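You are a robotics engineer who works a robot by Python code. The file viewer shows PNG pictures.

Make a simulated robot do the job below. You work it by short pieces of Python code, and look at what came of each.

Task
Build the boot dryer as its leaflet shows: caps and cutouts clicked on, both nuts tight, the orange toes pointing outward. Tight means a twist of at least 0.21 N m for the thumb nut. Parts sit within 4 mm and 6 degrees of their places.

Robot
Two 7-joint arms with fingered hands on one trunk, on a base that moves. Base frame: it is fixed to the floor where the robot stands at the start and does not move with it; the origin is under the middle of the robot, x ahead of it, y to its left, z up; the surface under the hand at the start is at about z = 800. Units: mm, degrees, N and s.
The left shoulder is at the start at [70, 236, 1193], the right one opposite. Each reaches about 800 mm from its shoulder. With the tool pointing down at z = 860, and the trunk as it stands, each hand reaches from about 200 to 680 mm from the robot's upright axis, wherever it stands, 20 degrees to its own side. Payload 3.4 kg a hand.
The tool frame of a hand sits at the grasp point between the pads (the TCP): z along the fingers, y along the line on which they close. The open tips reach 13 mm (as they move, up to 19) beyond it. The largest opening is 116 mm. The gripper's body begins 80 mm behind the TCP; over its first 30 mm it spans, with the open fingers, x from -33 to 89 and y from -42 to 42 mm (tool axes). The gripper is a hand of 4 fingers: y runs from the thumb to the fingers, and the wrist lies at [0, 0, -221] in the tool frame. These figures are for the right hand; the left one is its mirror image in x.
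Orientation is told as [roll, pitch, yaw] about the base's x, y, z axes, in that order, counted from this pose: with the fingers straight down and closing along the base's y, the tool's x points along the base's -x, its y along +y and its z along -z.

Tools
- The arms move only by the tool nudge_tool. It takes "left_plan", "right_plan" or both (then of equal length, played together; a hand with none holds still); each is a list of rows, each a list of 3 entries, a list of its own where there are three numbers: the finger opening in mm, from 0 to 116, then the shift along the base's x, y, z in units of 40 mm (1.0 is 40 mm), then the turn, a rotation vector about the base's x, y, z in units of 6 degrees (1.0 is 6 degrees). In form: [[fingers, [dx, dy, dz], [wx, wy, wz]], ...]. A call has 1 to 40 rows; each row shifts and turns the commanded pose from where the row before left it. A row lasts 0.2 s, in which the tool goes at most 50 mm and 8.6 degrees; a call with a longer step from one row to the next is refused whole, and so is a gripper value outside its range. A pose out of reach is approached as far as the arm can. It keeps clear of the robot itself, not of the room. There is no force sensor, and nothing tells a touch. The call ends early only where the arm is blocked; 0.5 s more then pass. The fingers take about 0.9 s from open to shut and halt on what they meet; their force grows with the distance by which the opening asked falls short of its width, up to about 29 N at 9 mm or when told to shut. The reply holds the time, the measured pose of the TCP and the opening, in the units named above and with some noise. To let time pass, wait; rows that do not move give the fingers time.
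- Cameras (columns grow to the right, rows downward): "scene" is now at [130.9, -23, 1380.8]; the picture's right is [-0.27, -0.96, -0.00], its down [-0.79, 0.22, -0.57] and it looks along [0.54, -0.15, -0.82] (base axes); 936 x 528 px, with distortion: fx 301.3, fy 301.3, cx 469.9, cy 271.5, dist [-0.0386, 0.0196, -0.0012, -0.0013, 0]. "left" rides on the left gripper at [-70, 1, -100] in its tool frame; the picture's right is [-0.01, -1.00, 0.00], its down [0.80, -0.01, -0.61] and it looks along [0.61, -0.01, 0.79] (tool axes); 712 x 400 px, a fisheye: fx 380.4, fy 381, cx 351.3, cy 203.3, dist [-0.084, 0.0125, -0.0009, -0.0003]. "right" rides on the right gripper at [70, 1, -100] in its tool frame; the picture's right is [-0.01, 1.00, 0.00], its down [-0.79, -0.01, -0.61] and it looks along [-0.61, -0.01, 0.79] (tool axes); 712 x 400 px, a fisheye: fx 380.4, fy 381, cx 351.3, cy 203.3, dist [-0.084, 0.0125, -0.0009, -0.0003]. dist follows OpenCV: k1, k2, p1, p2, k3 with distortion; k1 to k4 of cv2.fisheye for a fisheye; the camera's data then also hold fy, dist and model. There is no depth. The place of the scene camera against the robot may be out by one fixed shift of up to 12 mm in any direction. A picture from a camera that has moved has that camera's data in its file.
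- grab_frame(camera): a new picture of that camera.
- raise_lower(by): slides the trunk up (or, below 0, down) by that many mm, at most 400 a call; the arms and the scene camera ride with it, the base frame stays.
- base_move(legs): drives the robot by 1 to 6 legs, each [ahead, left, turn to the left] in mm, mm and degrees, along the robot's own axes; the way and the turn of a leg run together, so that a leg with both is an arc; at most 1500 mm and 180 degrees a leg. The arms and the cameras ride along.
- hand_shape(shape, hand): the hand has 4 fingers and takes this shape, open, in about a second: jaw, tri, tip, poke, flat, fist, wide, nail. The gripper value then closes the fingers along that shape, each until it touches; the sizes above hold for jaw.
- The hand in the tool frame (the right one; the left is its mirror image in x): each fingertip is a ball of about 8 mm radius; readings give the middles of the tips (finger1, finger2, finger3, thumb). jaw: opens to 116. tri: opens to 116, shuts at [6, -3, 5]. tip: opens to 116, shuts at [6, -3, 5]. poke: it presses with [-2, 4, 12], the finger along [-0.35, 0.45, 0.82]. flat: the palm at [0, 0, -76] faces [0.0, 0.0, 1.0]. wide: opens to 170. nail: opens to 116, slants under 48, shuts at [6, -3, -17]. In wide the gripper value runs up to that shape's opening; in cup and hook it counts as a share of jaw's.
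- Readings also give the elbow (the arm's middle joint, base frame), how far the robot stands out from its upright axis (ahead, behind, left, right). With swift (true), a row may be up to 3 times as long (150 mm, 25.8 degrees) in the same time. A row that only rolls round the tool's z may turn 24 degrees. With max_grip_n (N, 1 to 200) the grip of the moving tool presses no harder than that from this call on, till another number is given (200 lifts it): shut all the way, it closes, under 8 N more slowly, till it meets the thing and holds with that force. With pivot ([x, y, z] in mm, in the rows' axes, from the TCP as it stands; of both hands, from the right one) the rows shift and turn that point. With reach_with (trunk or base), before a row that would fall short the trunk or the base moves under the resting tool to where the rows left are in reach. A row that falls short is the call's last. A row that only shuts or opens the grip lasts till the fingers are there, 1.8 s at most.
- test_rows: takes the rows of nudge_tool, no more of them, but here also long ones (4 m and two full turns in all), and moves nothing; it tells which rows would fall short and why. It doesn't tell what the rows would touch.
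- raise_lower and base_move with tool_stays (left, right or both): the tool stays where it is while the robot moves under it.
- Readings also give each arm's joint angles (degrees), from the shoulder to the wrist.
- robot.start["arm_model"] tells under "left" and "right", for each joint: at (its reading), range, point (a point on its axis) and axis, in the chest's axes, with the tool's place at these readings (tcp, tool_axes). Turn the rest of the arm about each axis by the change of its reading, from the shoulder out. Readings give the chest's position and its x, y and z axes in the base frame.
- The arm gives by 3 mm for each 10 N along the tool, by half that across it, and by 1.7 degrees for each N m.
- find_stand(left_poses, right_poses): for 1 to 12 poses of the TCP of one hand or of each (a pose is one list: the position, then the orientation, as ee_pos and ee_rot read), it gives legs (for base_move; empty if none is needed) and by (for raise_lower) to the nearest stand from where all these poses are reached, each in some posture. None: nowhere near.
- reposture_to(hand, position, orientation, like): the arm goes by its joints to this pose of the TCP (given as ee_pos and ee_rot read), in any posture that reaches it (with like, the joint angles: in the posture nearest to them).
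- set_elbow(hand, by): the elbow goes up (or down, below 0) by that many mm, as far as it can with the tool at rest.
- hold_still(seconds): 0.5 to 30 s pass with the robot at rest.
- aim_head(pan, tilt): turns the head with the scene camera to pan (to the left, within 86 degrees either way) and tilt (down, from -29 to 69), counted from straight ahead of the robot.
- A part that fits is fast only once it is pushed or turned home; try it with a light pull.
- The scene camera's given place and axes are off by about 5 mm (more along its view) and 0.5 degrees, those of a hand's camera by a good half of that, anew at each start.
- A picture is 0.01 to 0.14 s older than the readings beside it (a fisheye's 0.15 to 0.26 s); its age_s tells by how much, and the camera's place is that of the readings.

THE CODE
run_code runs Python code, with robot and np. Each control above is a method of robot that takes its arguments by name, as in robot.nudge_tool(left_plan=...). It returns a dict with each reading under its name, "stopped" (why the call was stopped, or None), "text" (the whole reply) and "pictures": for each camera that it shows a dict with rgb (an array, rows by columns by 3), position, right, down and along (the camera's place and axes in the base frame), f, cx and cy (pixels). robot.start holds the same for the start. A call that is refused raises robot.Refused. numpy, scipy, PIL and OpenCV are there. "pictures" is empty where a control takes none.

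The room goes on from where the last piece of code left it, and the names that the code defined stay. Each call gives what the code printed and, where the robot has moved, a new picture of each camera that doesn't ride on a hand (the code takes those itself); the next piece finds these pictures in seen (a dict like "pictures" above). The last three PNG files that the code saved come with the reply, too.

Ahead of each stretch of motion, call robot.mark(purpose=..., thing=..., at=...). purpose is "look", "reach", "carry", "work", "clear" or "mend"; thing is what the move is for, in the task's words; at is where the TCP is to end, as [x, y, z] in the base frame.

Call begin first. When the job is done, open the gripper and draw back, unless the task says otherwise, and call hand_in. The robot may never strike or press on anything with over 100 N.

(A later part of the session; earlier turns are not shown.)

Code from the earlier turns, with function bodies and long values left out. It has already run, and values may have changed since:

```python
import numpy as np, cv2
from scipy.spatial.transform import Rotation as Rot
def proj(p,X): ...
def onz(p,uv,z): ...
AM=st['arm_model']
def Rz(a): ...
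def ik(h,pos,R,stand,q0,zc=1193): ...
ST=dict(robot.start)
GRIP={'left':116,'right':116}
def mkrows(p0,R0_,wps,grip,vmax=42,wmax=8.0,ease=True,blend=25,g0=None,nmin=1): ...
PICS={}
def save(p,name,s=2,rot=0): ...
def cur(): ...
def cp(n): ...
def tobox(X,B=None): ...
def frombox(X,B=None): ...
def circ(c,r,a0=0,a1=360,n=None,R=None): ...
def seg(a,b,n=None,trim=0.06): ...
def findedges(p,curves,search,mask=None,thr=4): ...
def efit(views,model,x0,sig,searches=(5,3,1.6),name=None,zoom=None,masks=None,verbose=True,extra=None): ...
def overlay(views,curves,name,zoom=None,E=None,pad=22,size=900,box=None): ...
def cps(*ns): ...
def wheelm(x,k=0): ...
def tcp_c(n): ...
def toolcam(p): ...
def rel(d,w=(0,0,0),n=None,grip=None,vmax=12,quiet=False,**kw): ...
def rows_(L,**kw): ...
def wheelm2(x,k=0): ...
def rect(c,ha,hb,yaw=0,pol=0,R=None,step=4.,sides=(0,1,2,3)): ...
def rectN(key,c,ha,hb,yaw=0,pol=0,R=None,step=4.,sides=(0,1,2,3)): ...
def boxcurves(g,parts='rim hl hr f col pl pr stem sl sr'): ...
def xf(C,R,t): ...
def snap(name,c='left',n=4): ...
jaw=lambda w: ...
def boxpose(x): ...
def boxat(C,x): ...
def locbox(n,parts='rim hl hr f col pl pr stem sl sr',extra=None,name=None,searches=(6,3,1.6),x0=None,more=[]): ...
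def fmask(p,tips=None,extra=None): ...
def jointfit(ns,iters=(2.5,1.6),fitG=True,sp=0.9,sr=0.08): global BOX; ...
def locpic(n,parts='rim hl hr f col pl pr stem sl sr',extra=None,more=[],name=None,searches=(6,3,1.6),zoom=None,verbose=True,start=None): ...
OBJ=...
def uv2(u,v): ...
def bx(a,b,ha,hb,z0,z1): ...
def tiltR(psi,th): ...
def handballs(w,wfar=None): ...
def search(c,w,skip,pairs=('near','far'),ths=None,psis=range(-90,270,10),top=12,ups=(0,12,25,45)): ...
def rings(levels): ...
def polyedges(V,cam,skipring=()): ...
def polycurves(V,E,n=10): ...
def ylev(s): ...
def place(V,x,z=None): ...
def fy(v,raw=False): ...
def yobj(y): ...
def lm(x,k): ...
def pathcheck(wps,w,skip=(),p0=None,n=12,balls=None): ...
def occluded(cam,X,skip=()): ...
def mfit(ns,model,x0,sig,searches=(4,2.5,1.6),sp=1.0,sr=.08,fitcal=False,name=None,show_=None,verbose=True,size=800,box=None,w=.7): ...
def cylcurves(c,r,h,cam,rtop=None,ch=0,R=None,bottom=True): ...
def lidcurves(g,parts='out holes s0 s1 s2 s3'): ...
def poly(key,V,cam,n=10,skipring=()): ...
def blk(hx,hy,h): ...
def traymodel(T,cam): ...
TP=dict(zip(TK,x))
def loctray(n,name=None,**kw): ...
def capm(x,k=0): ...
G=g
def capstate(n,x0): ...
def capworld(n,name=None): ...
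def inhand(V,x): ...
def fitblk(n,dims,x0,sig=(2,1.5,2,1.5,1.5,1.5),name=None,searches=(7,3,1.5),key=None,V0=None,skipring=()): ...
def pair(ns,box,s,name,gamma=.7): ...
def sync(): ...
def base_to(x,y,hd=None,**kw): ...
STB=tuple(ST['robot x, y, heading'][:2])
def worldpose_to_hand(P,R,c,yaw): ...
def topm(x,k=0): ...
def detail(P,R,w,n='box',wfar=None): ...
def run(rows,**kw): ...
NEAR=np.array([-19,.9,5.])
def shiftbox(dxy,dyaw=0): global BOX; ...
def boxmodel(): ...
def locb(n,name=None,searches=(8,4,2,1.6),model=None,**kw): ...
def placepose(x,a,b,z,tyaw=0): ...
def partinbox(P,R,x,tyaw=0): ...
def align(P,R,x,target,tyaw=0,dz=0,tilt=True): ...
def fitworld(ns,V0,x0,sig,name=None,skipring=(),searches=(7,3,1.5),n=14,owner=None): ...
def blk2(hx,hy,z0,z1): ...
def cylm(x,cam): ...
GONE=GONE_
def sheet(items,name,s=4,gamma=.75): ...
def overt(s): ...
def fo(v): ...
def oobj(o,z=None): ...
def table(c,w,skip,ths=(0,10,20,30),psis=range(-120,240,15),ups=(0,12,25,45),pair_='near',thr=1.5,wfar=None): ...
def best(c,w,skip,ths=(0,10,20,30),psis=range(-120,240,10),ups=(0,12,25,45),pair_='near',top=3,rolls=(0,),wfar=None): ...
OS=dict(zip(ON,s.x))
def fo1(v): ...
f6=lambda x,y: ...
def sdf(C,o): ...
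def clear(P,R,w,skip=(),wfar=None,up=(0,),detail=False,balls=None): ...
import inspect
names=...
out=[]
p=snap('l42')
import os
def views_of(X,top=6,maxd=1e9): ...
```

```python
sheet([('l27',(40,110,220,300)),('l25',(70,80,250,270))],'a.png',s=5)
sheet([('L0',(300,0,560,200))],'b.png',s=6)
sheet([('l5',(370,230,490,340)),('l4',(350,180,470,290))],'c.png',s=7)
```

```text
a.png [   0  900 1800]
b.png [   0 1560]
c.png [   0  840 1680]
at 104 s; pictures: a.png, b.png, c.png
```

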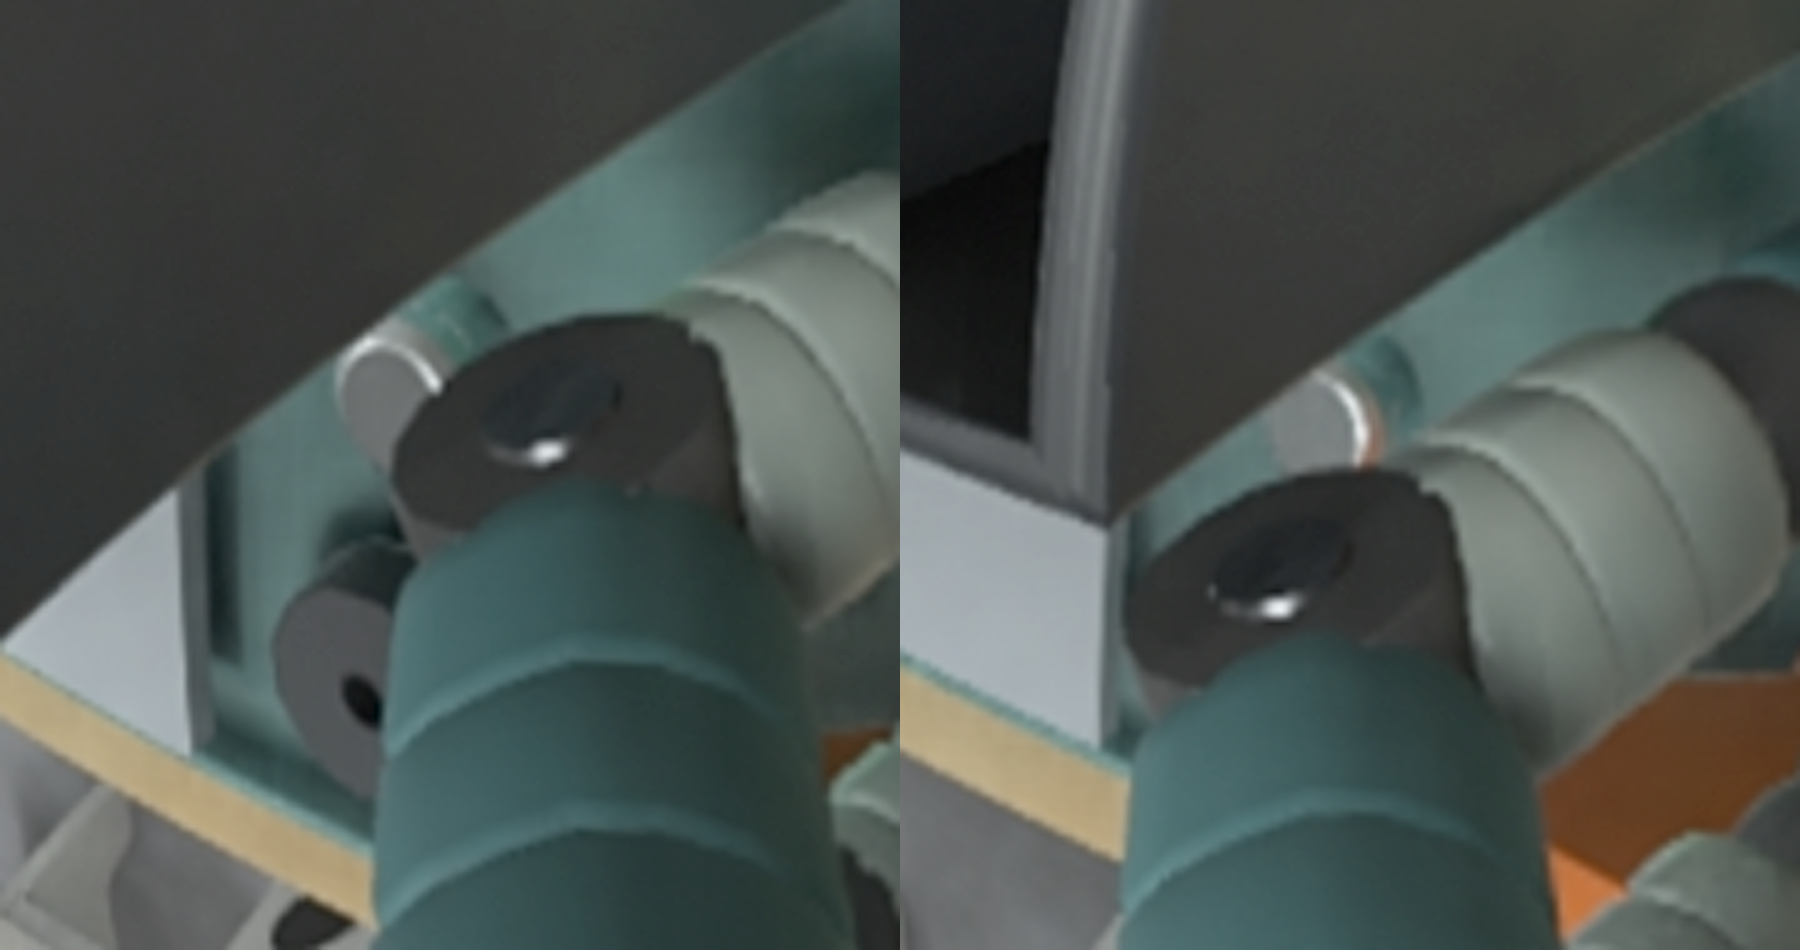

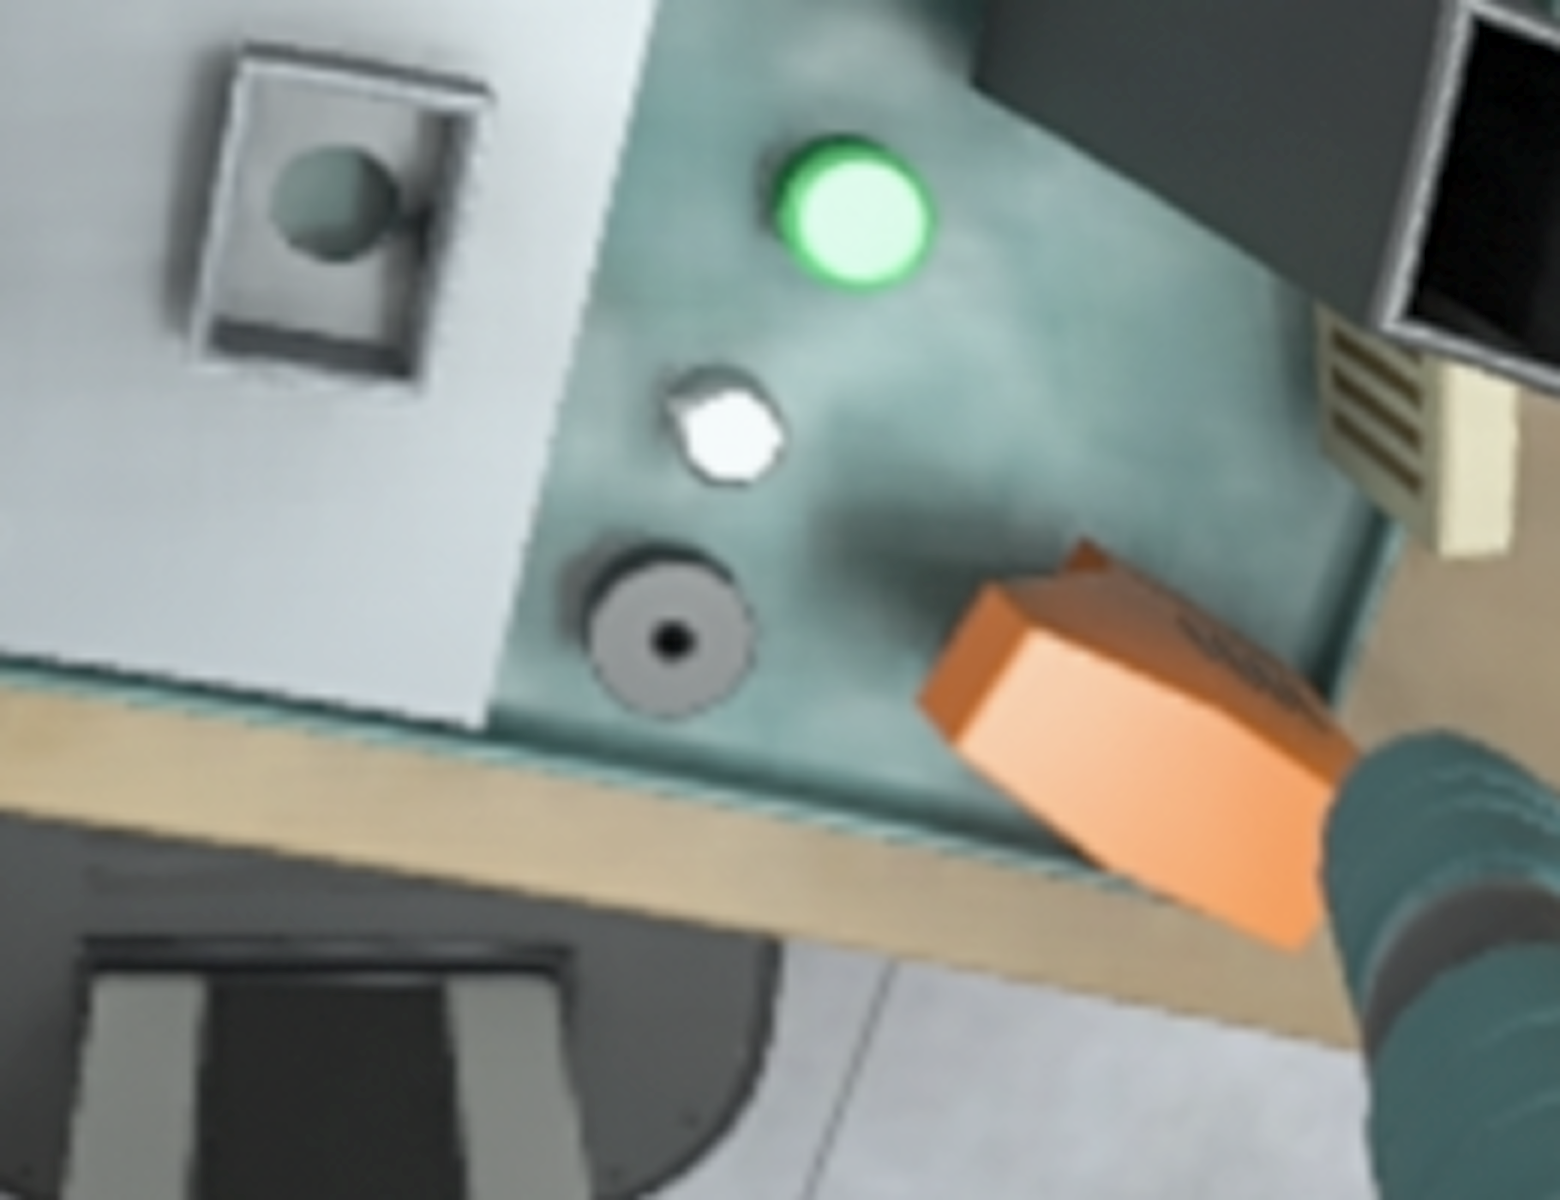

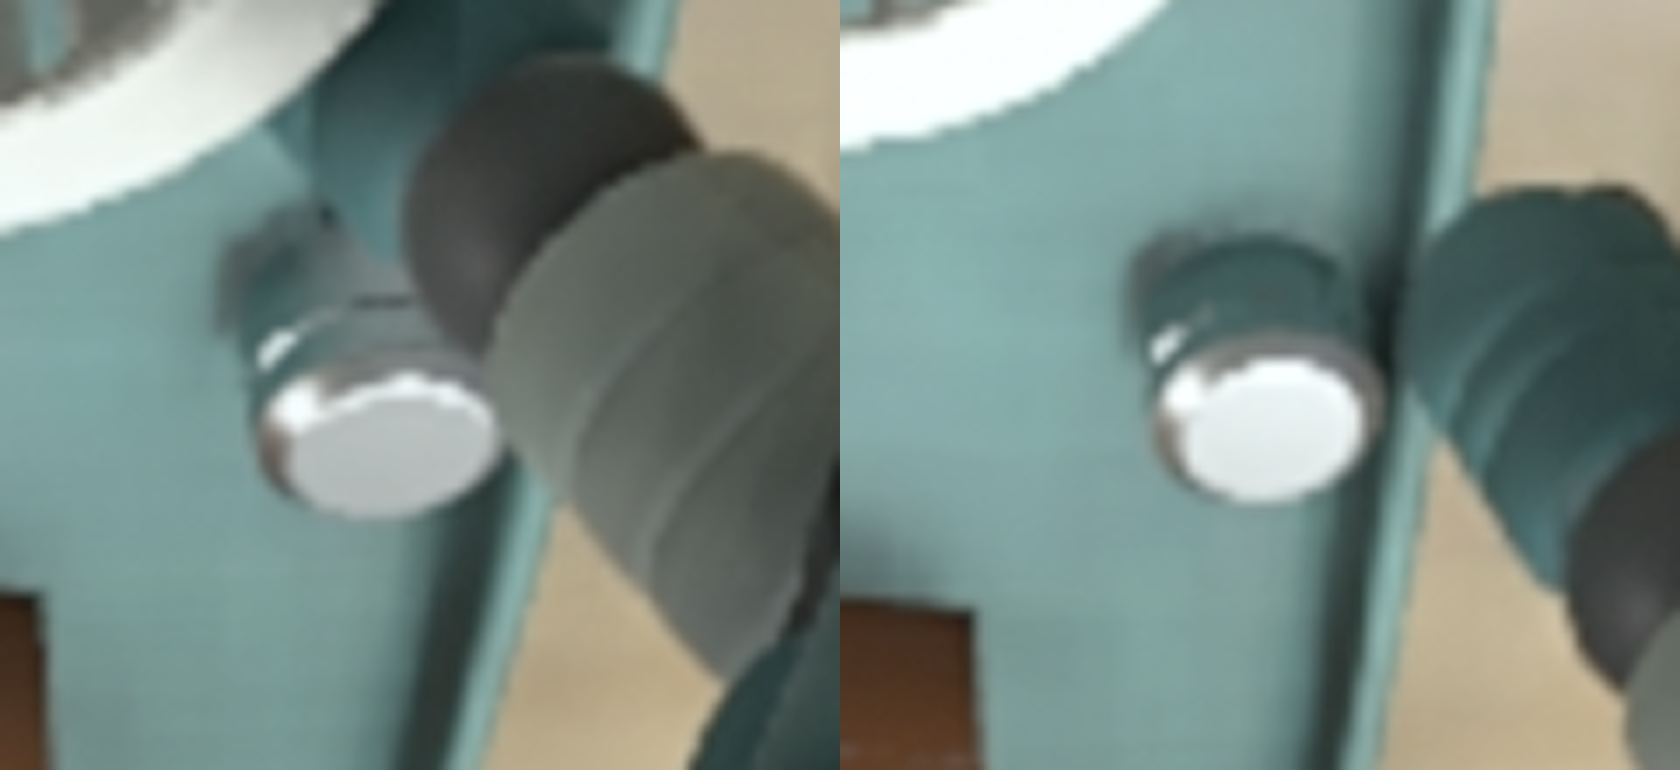

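```python
ZT=float(TP['zt'])
OBJ['nut1']=[(345,-45.2,13.2,13.2,0,ZT,822)]; OBJ['nut2']=[(743,-22,13.2,13.2,0,ZT,822)]; OBJ['green']=[(417.2,-69.8,12.0,12.0,0,ZT,820.2)]; OBJ['cut1']=[(379.5,-52.4,8.6,8.6,0,ZT,820)]
def hb2(w,wfar=None):
    B=[]
    for x,ww in ((-19,w),(19,w if wfar is None else wfar)):
        for sg in (1,-1):
            t=ww/2+8; k=43+0.12*t; j=t+0.38*(k-t)
            pts=np.array([[x,sg*t,5],[x,sg*j,-13],[x,sg*k,-43],[x,sg*28,-80]])
            for a,b,r0,r1 in zip(pts[:-1],pts[1:],(8,8,9.5),(8,9.5,9)):
                for s in np.linspace(0,1,10): B.append([*(a+(b-a)*s),r0+(r1-r0)*s])
    return np.vstack([B,handballs(w)[72:]])
N0=np.array([-19,0,5.]);F0=np.array([19,0,5.])
def scan(c,w,skip,ths,psis,pr=N0,ups=(0,),wfar=None,top=2):
    B=hb2(w,wfar)
    for th in ths:
        out=[]
        for psi in psis:
            R=tiltR(psi,th); P=np.array(c)-R@pr; out.append((clear(P,R,w,skip=skip,up=ups,balls=B,detail=True),psi))
        out.sort(key=lambda a:-a[0][0][1]); sel=[]
        for o in out:
            if all(abs((o[1]-s[1]+180)%360-180)>25 for s in sel): sel.append(o)
            if len(sel)==top: break
        print(' th',th,[(o[1],o[0]) for o in sel])
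print('cut1'); scan([379.5,-52.4,ZT+9],21,('cut1','floor'),(15,20,24,28,32,36),range(0,360,3))
for sg in (1,-1):
    print('peg',sg); scan(frombox([-44.9,41.8*sg,843.8+9.3]),20,(),(10,15,20,24,28,32,36),range(0,360,4),top=3)
```

```text
cut1
 th 15 [(48, [('nut1', -0.1), ('green', 0.3), ('o1', 0.3)]), (189, [('lid', -5.8), ('o1', -4.4), ('green', -2.5)])]
 th 20 [(45, [('green', 0.2), ('o1', 0.5), ('nut1', 1.0)]), (198, [('lid', -2.6), ('o1', -2.5), ('green', 0.7)])]
 th 24 [(207, [('lid', -0.2), ('o1', 0.3), ('nut1', 2.7)]), (45, [('green', -0.3), ('o1', 0.4), ('nut1', 1.0)])]
 th 28 [(213, [('nut1', -0.4), ('o1', 1.3), ('lid', 2.2)]), (45, [('green', -0.7), ('o1', -0.3), ('lid', 0.5)])]
 th 32 [(45, [('green', -1.2), ('o1', -0.9), ('lid', -0.3)]), (213, [('o1', -1.8), ('nut1', -1.2), ('lid', 4.5)])]
 th 36 [(45, [('green', -1.7), ('o1', -1.3), ('lid', -1.3)]), (216, [('nut1', -3.0), ('o1', -2.5), ('lid', 6.5)])]
peg 1
 th 10 [(112, [('box', 3.8), ('H1', 4.2), ('wheel', 5.7)]), (160, [('H1', -0.3), ('box', 0.0), ('wheel', 5.8)]), (52, [('box', -4.0), ('wheel', 7.2), ('H1', 24.4)])]
 th 15 [(116, [('H1', 2.5), ('box', 4.2), ('wheel', 8.9)]), (164, [('box', -0.7), ('H1', -0.6), ('wheel', 9.4)]), (52, [('box', -2.3), ('wheel', 10.1), ('H1', 23.8)])]
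 th 20 [(116, [('H1', 1.6), ('box', 2.5), ('wheel', 11.7)]), (52, [('box', -0.9), ('wheel', 12.6), ('H1', 23.0)]), (168, [('box', -1.2), ('H1', -0.9), ('wheel', 12.6)])]
 th 24 [(116, [('H1', 0.8), ('box', 1.1), ('wheel', 13.4)]), (172, [('box', -0.8), ('H1', -0.7), ('wheel', 11.8)]), (48, [('box', -0.9), ('wheel', 11.9), ('H1', 20.5)])]
 th 28 [(176, [('box', 0.1), ('H1', 0.6), ('wheel', 11.1)]), (48, [('box', 0.0), ('wheel', 11.9), ('H1', 19.6)]), (116, [('box', -0.4), ('H1', 0.1), ('wheel', 15.3)])]
 th 32 [(180, [('box', 0.7), ('H1', 2.5), ('wheel', 10.6)]), (260, [('box', 0.6), ('H1', 2.2), ('wheel', 17.9)]), (44, [('box', 0.0), ('wheel', 11.2), ('H1', 16.8)])]
 th 36 [(44, [('box', 1.3), ('wheel', 11.2), ('H1', 15.9)]), (264, [('box', 0.8), ('H1', 4.4), ('wheel', 18.5)]), (180, [('box', -1.1), ('H1', 4.8), ('wheel', 10.6)])]
peg -1
 th 10 [(192, [('H2', 3.8), ('box', 5.0), ('wheel', 5.7)]), (144, [('H2', -1.2), ('box', 1.1), ('wheel', 5.9)]), (252, [('box', -3.4), ('wheel', 6.7), ('H2', 25.0)])]
 th 15 [(192, [('H2', 2.9), ('box', 3.1), ('wheel', 8.9)]), (140, [('H2', -1.4), ('box', 0.5), ('wheel', 9.7)]), (252, [('box', -2.3), ('wheel', 9.8), ('H2', 24.5)])]
 th 20 [(192, [('box', 1.7), ('H2', 2.0), ('wheel', 12.1)]), (252, [('box', -1.3), ('wheel', 12.8), ('H2', 23.7)]), (136, [('H2', -1.7), ('box', 0.0), ('wheel', 12.3)])]
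 th 24 [(188, [('H2', 0.6), ('box', 1.6), ('wheel', 12.5)]), (256, [('box', -0.4), ('wheel', 12.2), ('H2', 21.2)]), (132, [('H2', -1.2), ('box', 0.5), ('wheel', 11.5)])]
 th 28 [(128, [('H2', 0.4), ('box', 1.3), ('wheel', 10.9)]), (48, [('H2', -0.1), ('box', 0.0), ('wheel', 17.7)]), (188, [('H2', -0.2), ('box', 0.1), ('leaf', 0.6)])]
 th 32 [(260, [('box', 0.6), ('wheel', 11.5), ('H2', 17.7)]), (124, [('box', 0.2), ('H2', 2.4), ('wheel', 10.3)]), (44, [('box', 0.0), ('H2', 2.2), ('wheel', 18.4)])]
 th 36 [(44, [('box', 1.3), ('H2', 4.4), ('wheel', 17.7)]), (264, [('box', 0.8), ('wheel', 10.8), ('H2', 14.7)]), (124, [('box', -1.5), ('H2', 4.7), ('wheel', 10.3)])]
at 104 s; pictures: none, as the robot has not moved
```

```python
import copy
qn=np.array(ST['left_joint angles']); print(AM['left']['range'])
def iq(c,psi,th,st,pr=N0,q0=None):
    R=tiltR(psi,th); P=np.array(c)-R@pr; q=(qn if q0 is None else q0).copy(); q[6]=np.clip(psi-40,-160,160)
    q,e,Pp=ik('left',P,R,[st[0],st[1],-69],q); print(np.round(c),psi,th,st,'q',q.round(0),'err',round(e,1),'elbow',Pp[3].round(),'wrist',Pp[5].round()); return q
PL=frombox([-44.9,41.8,853]); PR=frombox([-44.9,-41.8,853])
iq([645.3,-206.5,815],80,10,STB); iq(PR,192,10,STB); iq(PL,116,25,STB); iq(PL,112,10,STB); iq(PR,188,24,STB)
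for st in [(-96,101),(-60,60),(-120,0),(-30,150),(-150,-100),(-170,50)]: iq([379.5,-52.4,816],208,25,st)
iq([379.5,-52.4,816],28,-25,(-96,101),pr=F0); iq([379.5,-52.4,816],46,18,(-96,101))
```

```text
[[-66.0, 170.0], [-23.0, 147.0], [-147.0, 147.0], [2.0, 144.0], [-164.0, 164.0], [-115.0, 115.0], [-172.0, 172.0]]
[ 645. -206.  815.] 80 10 (-20.2, -182.2) q [  68.  107. -103.   89.  -72.   50.   32.] err 0.0 elbow [ 458.  -15. 1207.] wrist [ 649. -186. 1041.]
[ 579. -436.  853.] 192 10 (-20.2, -182.2) q [  17.   47.   -3.   90. -143.  103.  170.] err 0.0 elbow [ 439. -166. 1021.] wrist [ 559. -440. 1079.]
[ 617. -362.  853.] 116 25 (-20.2, -182.2) q [ 66. 101. -93. 104. -98.  39. 102.] err 0.0 elbow [ 473.  -41. 1201.] wrist [ 583. -291. 1066.]
[ 617. -362.  853.] 112 10 (-20.2, -182.2) q [ 65.  91. -86.  93. -91.  60.  93.] err 0.0 elbow [ 489.  -83. 1185.] wrist [ 610. -343. 1079.]
[ 579. -436.  853.] 188 24 (-20.2, -182.2) q [  12.   43.   -4.   99. -159.  103.  170.] err 0.0 elbow [ 425. -160. 1004.] wrist [ 505. -447. 1068.]
[380. -52. 816.] 208 25 (-96, 101) q [-45. 145. -28. 117. -29.   5. 170.] err 130.9 elbow [ 368.   24. 1328.] wrist [ 432.  -13. 1032.]
[380. -52. 816.] 208 25 (-60, 60) q [-50. 145.  -4. 137.  64. -47.  96.] err 0.0 elbow [ 401.  -37. 1316.] wrist [ 310.  -89. 1029.]
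[380. -52. 816.] 208 25 (-120, 0) q [-44. 145. -25. 136.  48. -35.  99.] err 0.0 elbow [ 342.  -75. 1332.] wrist [ 310.  -89. 1029.]
[380. -52. 816.] 208 25 (-30, 150) q [ -17.   20.   19.  130. -162.  113.  170.] err 129.0 elbow [296. 253. 943.] wrist [ 414.   -4. 1056.]
[380. -52. 816.] 208 25 (-150, -100) q [-47. 145. -46. 136.   5. -29. 131.] err 0.0 elbow [ 318. -173. 1322.] wrist [ 310.  -89. 1029.]
[380. -52. 816.] 208 25 (-170, 50) q [ 151.  145. -145.  122. -154.  105.  170.] err 64.7 elbow [205. 210. 993.] wrist [ 357.  -45. 1062.]
[380. -52. 816.] 28 -25 (-96, 101) q [  57.   82.  -90.  126. -128.   89.   59.] err 0.0 elbow [ 419.  166. 1156.] wrist [ 310.  -89. 1029.]
[380. -52. 816.] 46 18 (-96, 101) q [ 62. 101. -96. 120. -87.  46.  38.] err 0.0 elbow [ 398.  241. 1201.] wrist [ 416.  -15. 1037.]
at 104 s; pictures: none, as the robot has not moved
```

```python
scan([645.3,-206.5,ZT+8.5],24,('cut2','floor'),(8,10,12),range(60,110,3),ups=(0,10,20,35,50),top=1)
Rc2=tiltR(81,10); Pc2=np.array([645.3,-206.5,ZT+8.5])-Rc2@NEAR
P0,R0_=cur(); print(P0,Pc2)
wps=[(P0+[0,0,35],None),(np.array([672,-330,925]),tiltR(115,5)),(Pc2+[0,0,95],tiltR(85,10)),(Pc2+[0,0,22],Rc2)]
print(pathcheck(wps[:2],81),pathcheck(wps[2:],40,p0=(wps[1][0],wps[1][1]),skip=('cut2',)),pathcheck(wps[3:],25,p0=wps[2],skip=('cut2',)))
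```

```text
th 8 [(81, [('rim', 2.7), ('box', 6.3), ('o2', 8.3)])]
 th 10 [(81, [('rim', 2.7), ('box', 6.4), ('o2', 6.4)])]
 th 12 [(81, [('rim', 2.7), ('o2', 4.5), ('box', 6.6)])]
[ 674.84 -437.2   880.53] [ 643.4  -224.26  823.61]
([('F', 8.3), ('box', 13.6), ('H1', 21.9)], array([ 675., -437.,  884.])) ([('o2', 10.4), ('box', 12.2), ('rim', 17.2)], array([ 643., -224.,  846.])) ([('box', 5.4), ('o2', 18.1), ('rim', 42.5)], array([ 643., -224.,  872.]))
at 104 s; pictures: none, as the robot has not moved
```

```python
def go(wps,gs=None,test=True,**kw):
    "gs: list of (row index or fraction, grip)"
    ex={k:kw.pop(k) for k in ('max_grip_n','swift','reach_with') if k in kw}
    p0,R0_=kw.pop('start',None) or cur()
    rows=mkrows(p0,R0_,wps,GRIP['left'],**kw)
    for f,g in (gs or []):
        i0=int(round(f*len(rows))) if isinstance(f,float) else f
        for r in rows[i0:]: r[0]=float(g)
    if test:
        for_test=rows
        if len(rows)>40:
            for_test=[[rows[i][0],list(np.sum([r[1] for r in rows[i:i+2]],0)),list(Rot.concatenate([Rot.from_rotvec(np.array(rows[min(i+1,len(rows)-1)][2])*6*(i+1<len(rows)),degrees=True)*Rot.from_rotvec(np.array(rows[i][2])*6,degrees=True)]).as_rotvec(degrees=True)[0]/6)] for i in range(0,len(rows),2)]
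        t=robot.test_rows(left_plan=for_test)['text']
        if 'fall short' in t: print('NOT MOVED',len(rows),t); return None
    r=run(rows,**ex); print('  err',cur()[0]-np.array(wps[-1][0]),'q',ST['left_joint angles'],'elbow',ST['left_elbow']); return r
robot.mark(purpose='reach',thing='cutout',at=[float(v) for v in Pc2])
r=go(wps,gs=[(2,25)],vmax=38)
p=snap('l43'); save(p,'a.png',2)
```

```text
t 107.2 stop None |pos [642.4, -225.6, 846.7] rot [0.2, 9.9, 81.1] w 24.3 
  q [68.8, 109.5, -99.9, 91.6, -73.3, 54.1, 34.5] elb [450.0, -5.8, 1212.0] chest [-20.4, -179.3, 1194.8]
  rows 13 cam tcp [ 644.12 -224.1   846.94] [ 0.16  9.89 81.08]
  err [0.72 0.17 1.33] q [68.8, 109.5, -99.9, 91.6, -73.3, 54.1, 34.5] elbow [450.0, -5.8, 1212.0]
at 107 s; pictures: scene, a.png
```

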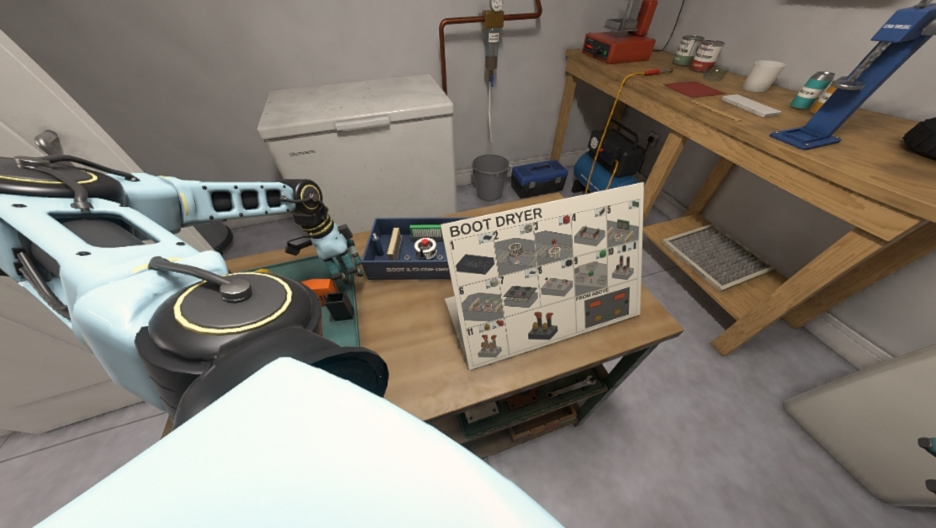

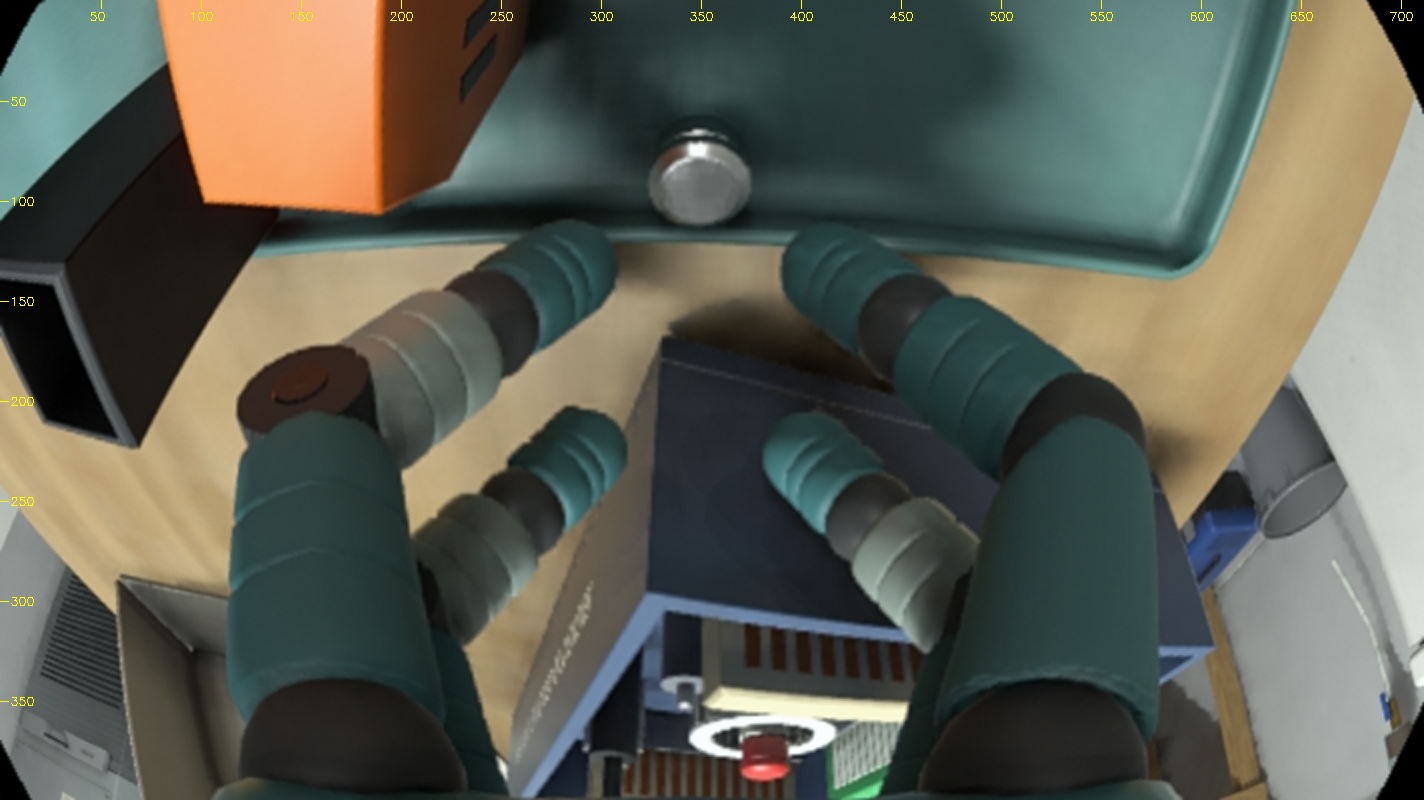

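```python
sheet([('l43',(305,40,395,130)),('l5',(385,245,475,335))],'a.png',s=10)
print(GONE)
def allmodel():
    cam=cp('l43')['position']
    return traymodel(TP,cam)+[('o2',poly('o2',place(overt(OS),(607.8,-152.0,71.2),ZT),cam,10))]
print(G); print(OS)
```

```text
a.png [   0  900 1800]
{'fi', 'h1', 'h2', 'red'}
{'A': np.float64(84.88111814060431), 'B': np.float64(144.70195036282328), 'wall': np.float64(5.1201550241950375), 'ztop': np.float64(869.6127432006267), 'hb': np.float64(81.90704551784701), 'ha': np.float64(53.556878259347606), 'hw': np.float64(10.59580507977351), 'sw': np.float64(3.2069893109453225), 'zs': np.float64(831.027164785487), 'fa': np.float64(55.86573908133713), 'fw': np.float64(8.667506912814945), 'fb': np.float64(48.39610084316248), 'rc': np.float64(11.67669231262816), 'zc': np.float64(816.9806415112783), 'pa': np.float64(-44.875073495288575), 'pb': np.float64(41.83404632224748), 'rp': np.float64(7.8888055431054225), 'zp': np.float64(843.7880554878391), 'sa': np.float64(-57.7539348012265), 'rs': np.float64(8.764740728141955), 'zst': np.float64(859.745433460149), 'stb': np.float64(125.71377174749539), 'rst': np.float64(8.930199408223142), 'zstud': np.float64(869.6503310986644)}
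{'bx': np.float64(23.639807286977344), 'by': np.float64(17.791812939754436), 'hm': np.float64(16.045872211652597), 'xt': np.float64(55.65365194727937), 'yt': np.float64(11.200562891976224), 'zt': np.float64(48.06774751049719), 'xt2': np.float64(52.04924453839791), 'yt2': np.float64(11.10321648704757), 'H': np.float64(58.699618680033595), 'xk': 21, 'yk': 14.8, 'xh': np.float64(-19.836355768283774), 'yh': np.float64(13.27823301638476), 'ym': np.float64(16.421891022791602), 'zm': np.float64(43.24663905009448)}
at 107 s; pictures: a.png
```

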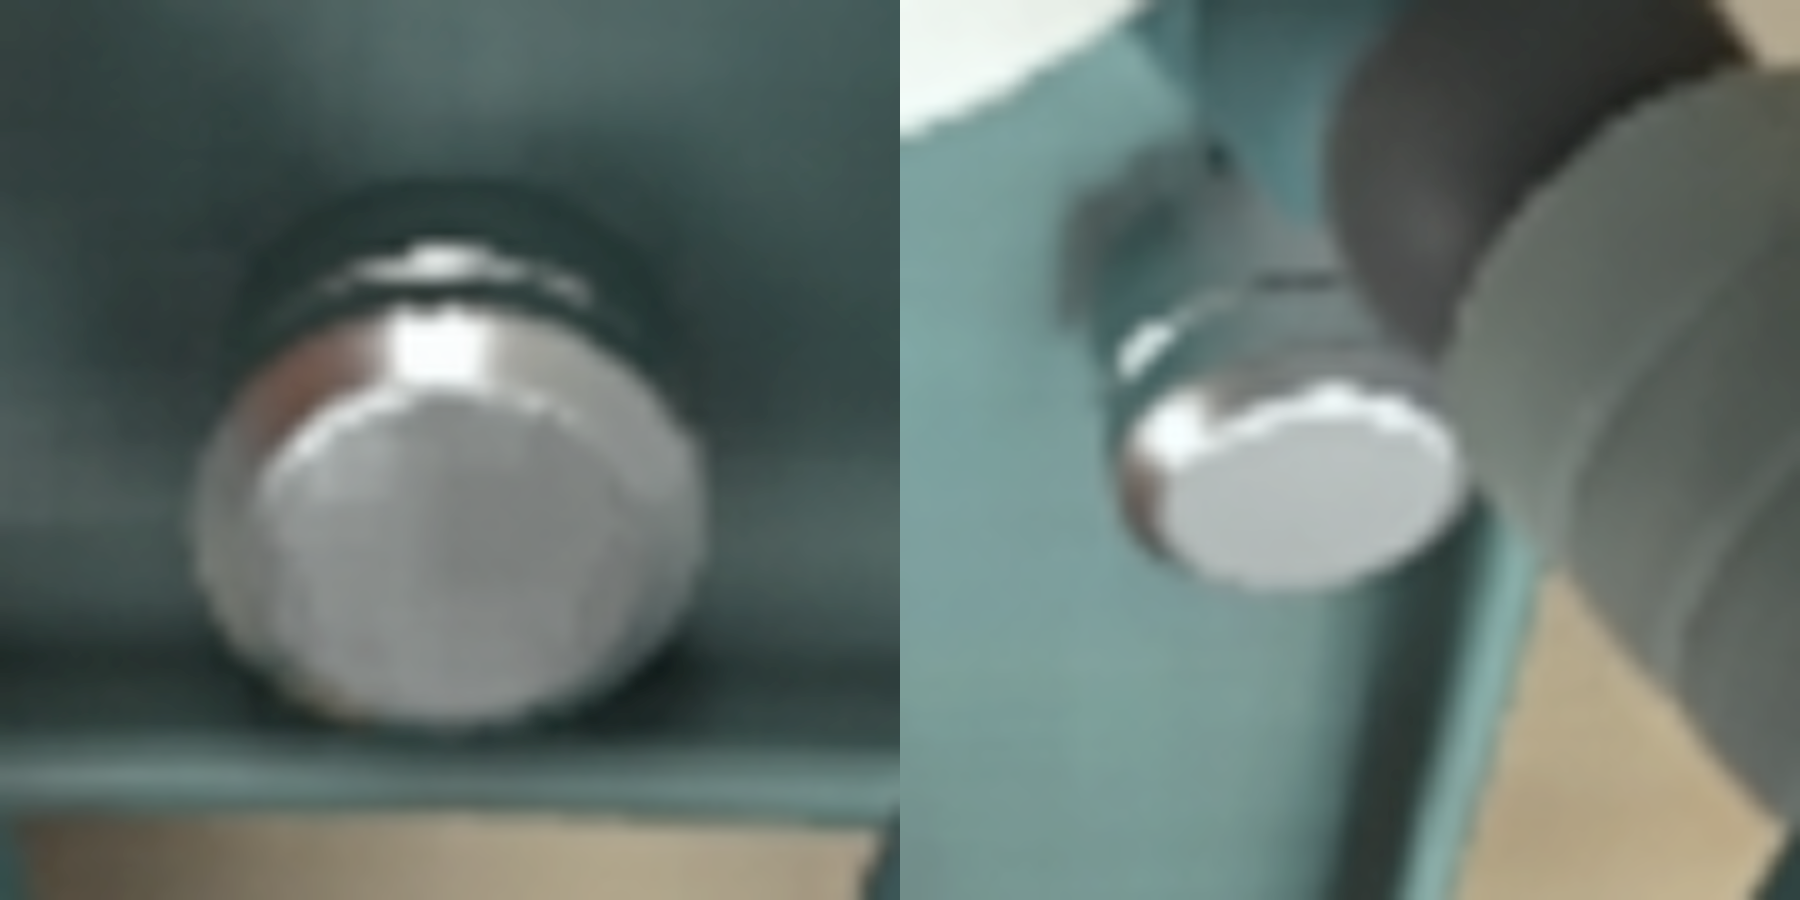

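```python
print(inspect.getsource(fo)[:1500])
def both(cam): return traymodel(TP,cam)+boxmodel()
Mo=both(cp('l43')['position'])
mfit(['l43'],lambda x,c:Mo,[],[],searches=(5,3,1.6),sp=1.2,name='a.png')
def cutc(c,cam,s,R=None):
    r,h,rt,hc,rb=s; R=np.eye(3) if R is None else R; v=(cam-c)@R; a=np.degrees(np.arctan2(v[1],v[0]))
    C=[circ([0,0,h],rt,a-70,a+70,n=12),circ([0,0,h],rt,a+140,a+220,n=8),circ([0,0,hc],r,a-105,a+105,n=24),circ([0,0,0],rb,a-65,a+65,n=12)]
    return [k@R.T+c for k in C]
x=mfit(['l43','l5','l4'],lambda x,cam:[('cut2',cutc(np.array([x[0],x[1],ZT]),cam,x[2:]))],[645.3,-206.5,8.8,13.2,7,11.3,8.6],[2,2,.7,1.5,.7,1.5,.7],sp=0,searches=(3,2,1.5),name='b.png',show_=['l43','l5','l4'],size=700)
print(tcp_c('l43')[0])
```

```text
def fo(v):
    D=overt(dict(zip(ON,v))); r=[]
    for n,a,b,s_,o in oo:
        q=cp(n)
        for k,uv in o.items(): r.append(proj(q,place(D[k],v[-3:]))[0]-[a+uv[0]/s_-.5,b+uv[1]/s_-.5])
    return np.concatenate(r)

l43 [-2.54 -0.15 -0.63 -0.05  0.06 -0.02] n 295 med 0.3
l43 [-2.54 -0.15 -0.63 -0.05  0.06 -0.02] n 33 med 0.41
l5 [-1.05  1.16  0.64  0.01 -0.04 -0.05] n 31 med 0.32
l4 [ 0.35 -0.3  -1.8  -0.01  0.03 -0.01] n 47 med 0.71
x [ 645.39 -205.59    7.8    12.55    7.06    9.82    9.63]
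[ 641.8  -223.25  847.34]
at 107 s; pictures: a.png, b.png
```

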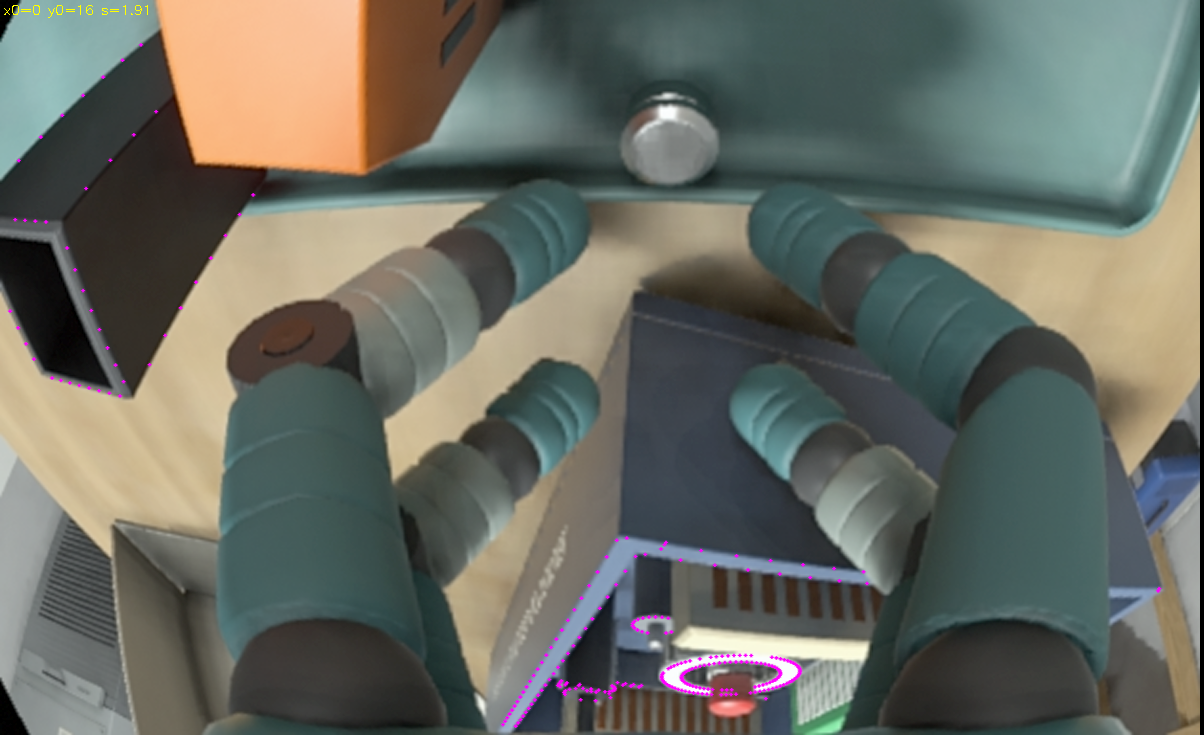

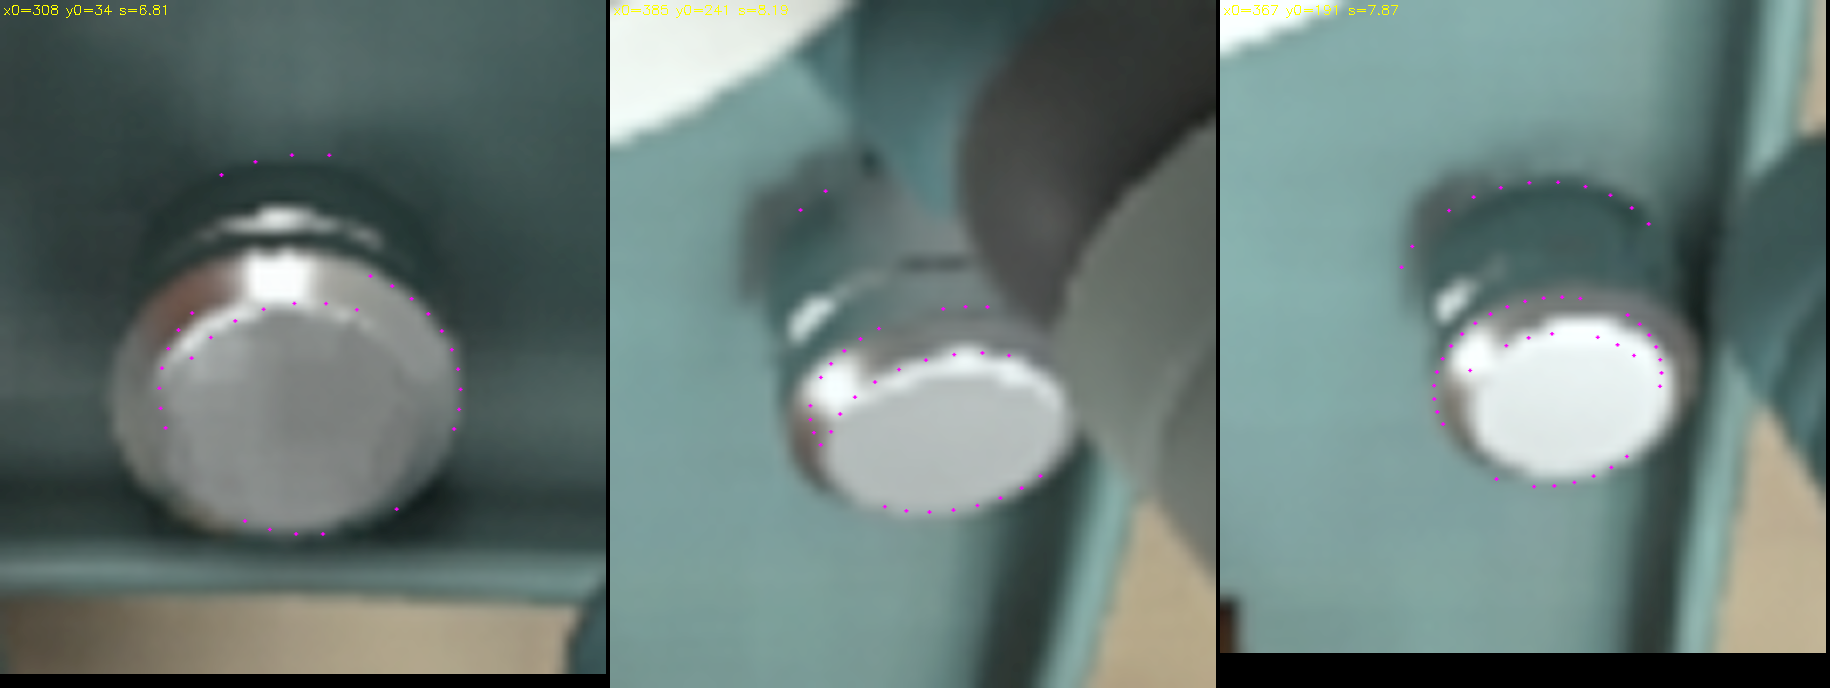

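```python
q=cp('l43'); c0=onz(q,np.array([[349.5,95.5]]),ZT+13)[0] if np.ndim(onz(q,np.array([[349.5,95.5]]),ZT+13))>1 else onz(q,np.array([349.5,95.5]),ZT+13); print(c0)
def cm(x,k=0): return cutc(np.array([x[0],x[1],ZT]),q['position'],x[2:])
x=efit(q,cm,[c0[0],c0[1],8.9,13.1,6.8,11.0,8.7],[1,1,.5,.8,.5,.8,.4],searches=(2.5,1.6,1.3),name='a.png')
for n in ('l5','l4'):
    q2=cp(n); efit(q2,lambda y,k:cutc(np.array([y[0],y[1],ZT]),q2['position'],x[2:]),x[:2],[1,1],searches=(3,2,1.3),name='b.png' if n=='l5' else 'c.png')
```

```text
[ 644.22 -205.21  819.89]
fit [ 644.19 -204.94    8.93   13.04    7.05   11.34    8.85] n 47 med|r| 0.17 inl 0.87
fit [ 645.73 -205.3 ] n 39 med|r| 0.41 inl 0.77
fit [ 645.92 -204.83] n 37 med|r| 0.59 inl 0.68
at 107 s; pictures: a.png, b.png, c.png
```

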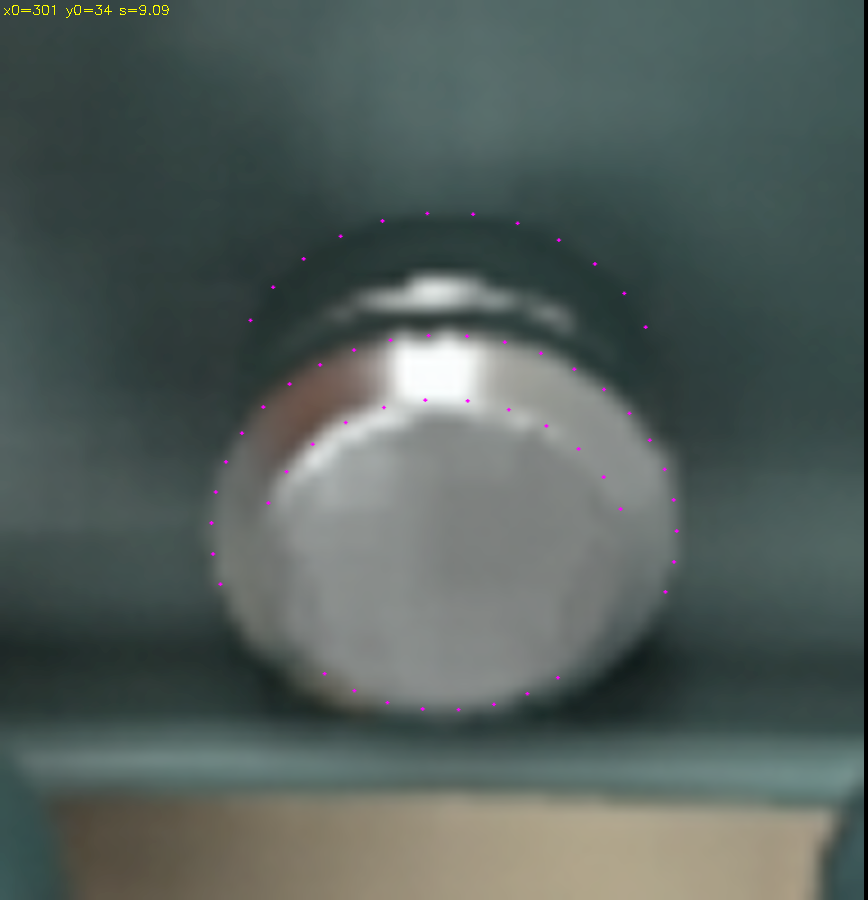

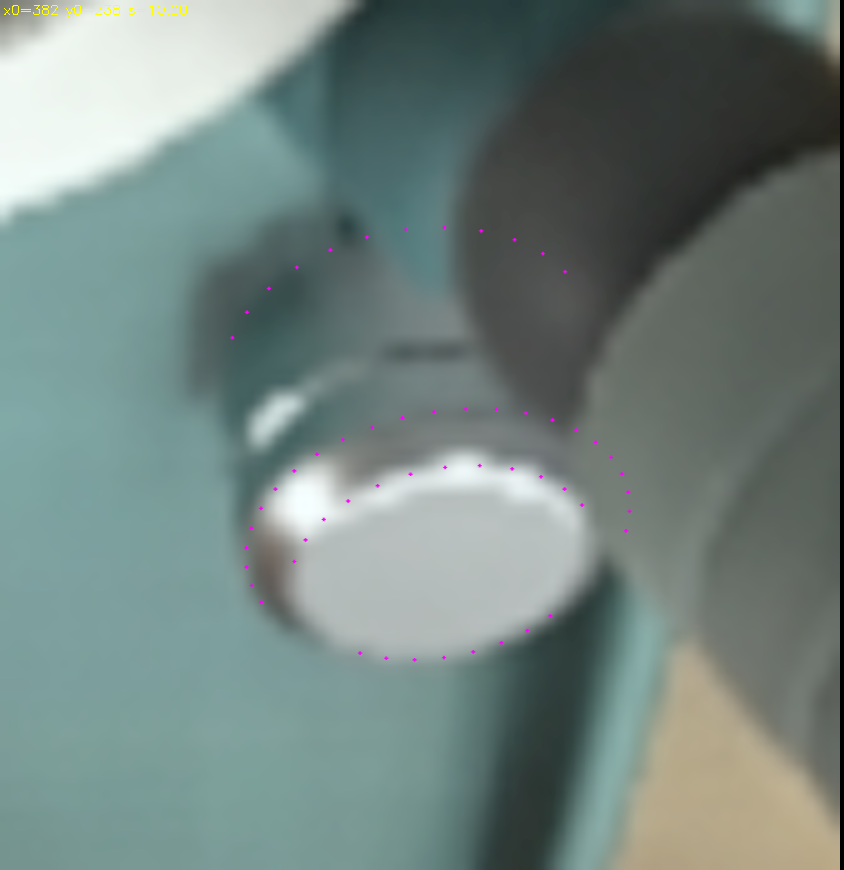

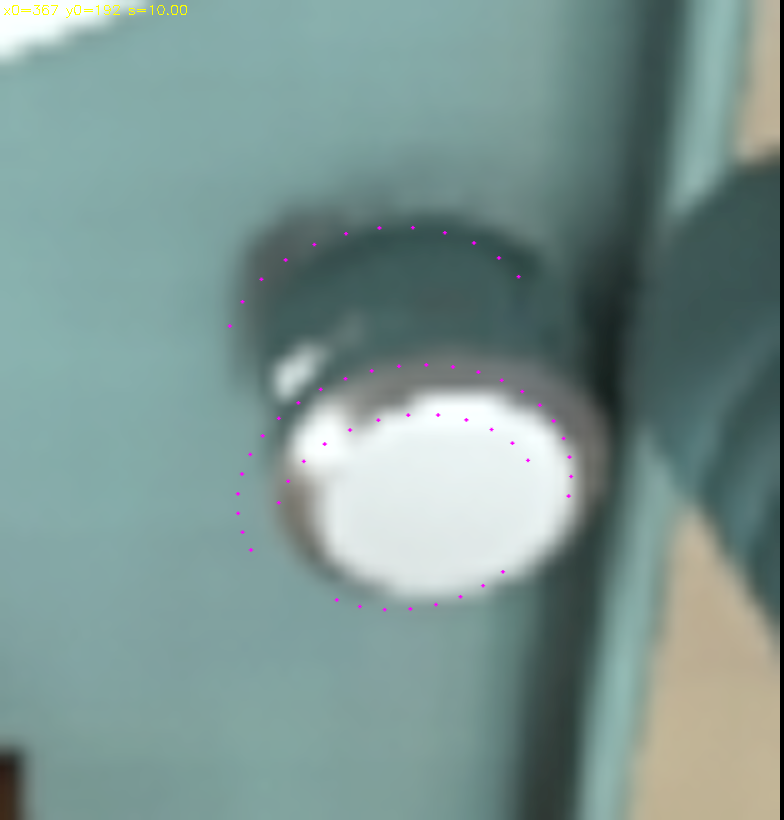

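```python
CS=x[2:].copy(); c2=np.array([x[0],x[1],ZT])
P,R=tcp_c('l43'); d=c2+[0,0,8.8]-(P+R@NEAR); print(d)
r=rows_([(25,[d[0],d[1],d[2]*.4],[0,0,0],1),(25,[0,0,d[2]*.45],[0,0,0],1),(25,[0,0,d[2]*.15],[0,0,0],1)])
p=snap('l44')
def cuthand(n,x0,Rw=None,name=None,sig=(1,1,1,.01,.01),searches=(3,2,1.4),s=None):
    "cutout in the tool frame: bottom centre, tilt about its own x,y"
    q=toolcam(PICS[n]); s=CS if s is None else s
    def m(x,k=0): return cutc(x[:3],q['position'],s,R=Rw@Rot.from_rotvec([x[3],x[4],0],degrees=True).as_matrix())
    return efit(q,m,x0,sig,searches=searches,name=name)
P2,R2=tcp_c('l44'); RW2=R2.T@Rz(81)
x0=np.r_[NEAR+R2.T@[0,0,-8.8],0,0]; print(x0)
xh=cuthand('l44',x0,RW2,'a.png'); print('tip centre rel. to the cutout bottom (world)',R2@(NEAR-xh[:3]),ST['left_fingertips'])
```

```text
[  0.53   0.53 -23.45]
t 108.3 stop None |pos [643.3, -225.5, 823.4] rot [0.0, 10.1, 80.9] w 24.4 
  q [67.7, 106.9, -103.1, 89.4, -71.8, 49.7, 33.3] elb [458.5, -18.6, 1209.4] chest [-20.5, -179.5, 1194.8]
  cam tcp [ 643.16 -224.38  822.55] [-0.12 10.02 81.07]
[-20.53   0.92  13.67   0.     0.  ]
fit [-21.34   1.26  12.15  -0.     0.  ] n 41 med|r| 0.21 inl 0.9
tip centre rel. to the cutout bottom (world) [ 0.18 -1.1   7.45] [[-19.1, 19.1, 5.2], [18.7, 20.2, 5.6], [19.2, -19.4, 4.5], [-17.7, -20.9, 4.8]]
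at 108 s; pictures: scene, a.png
```

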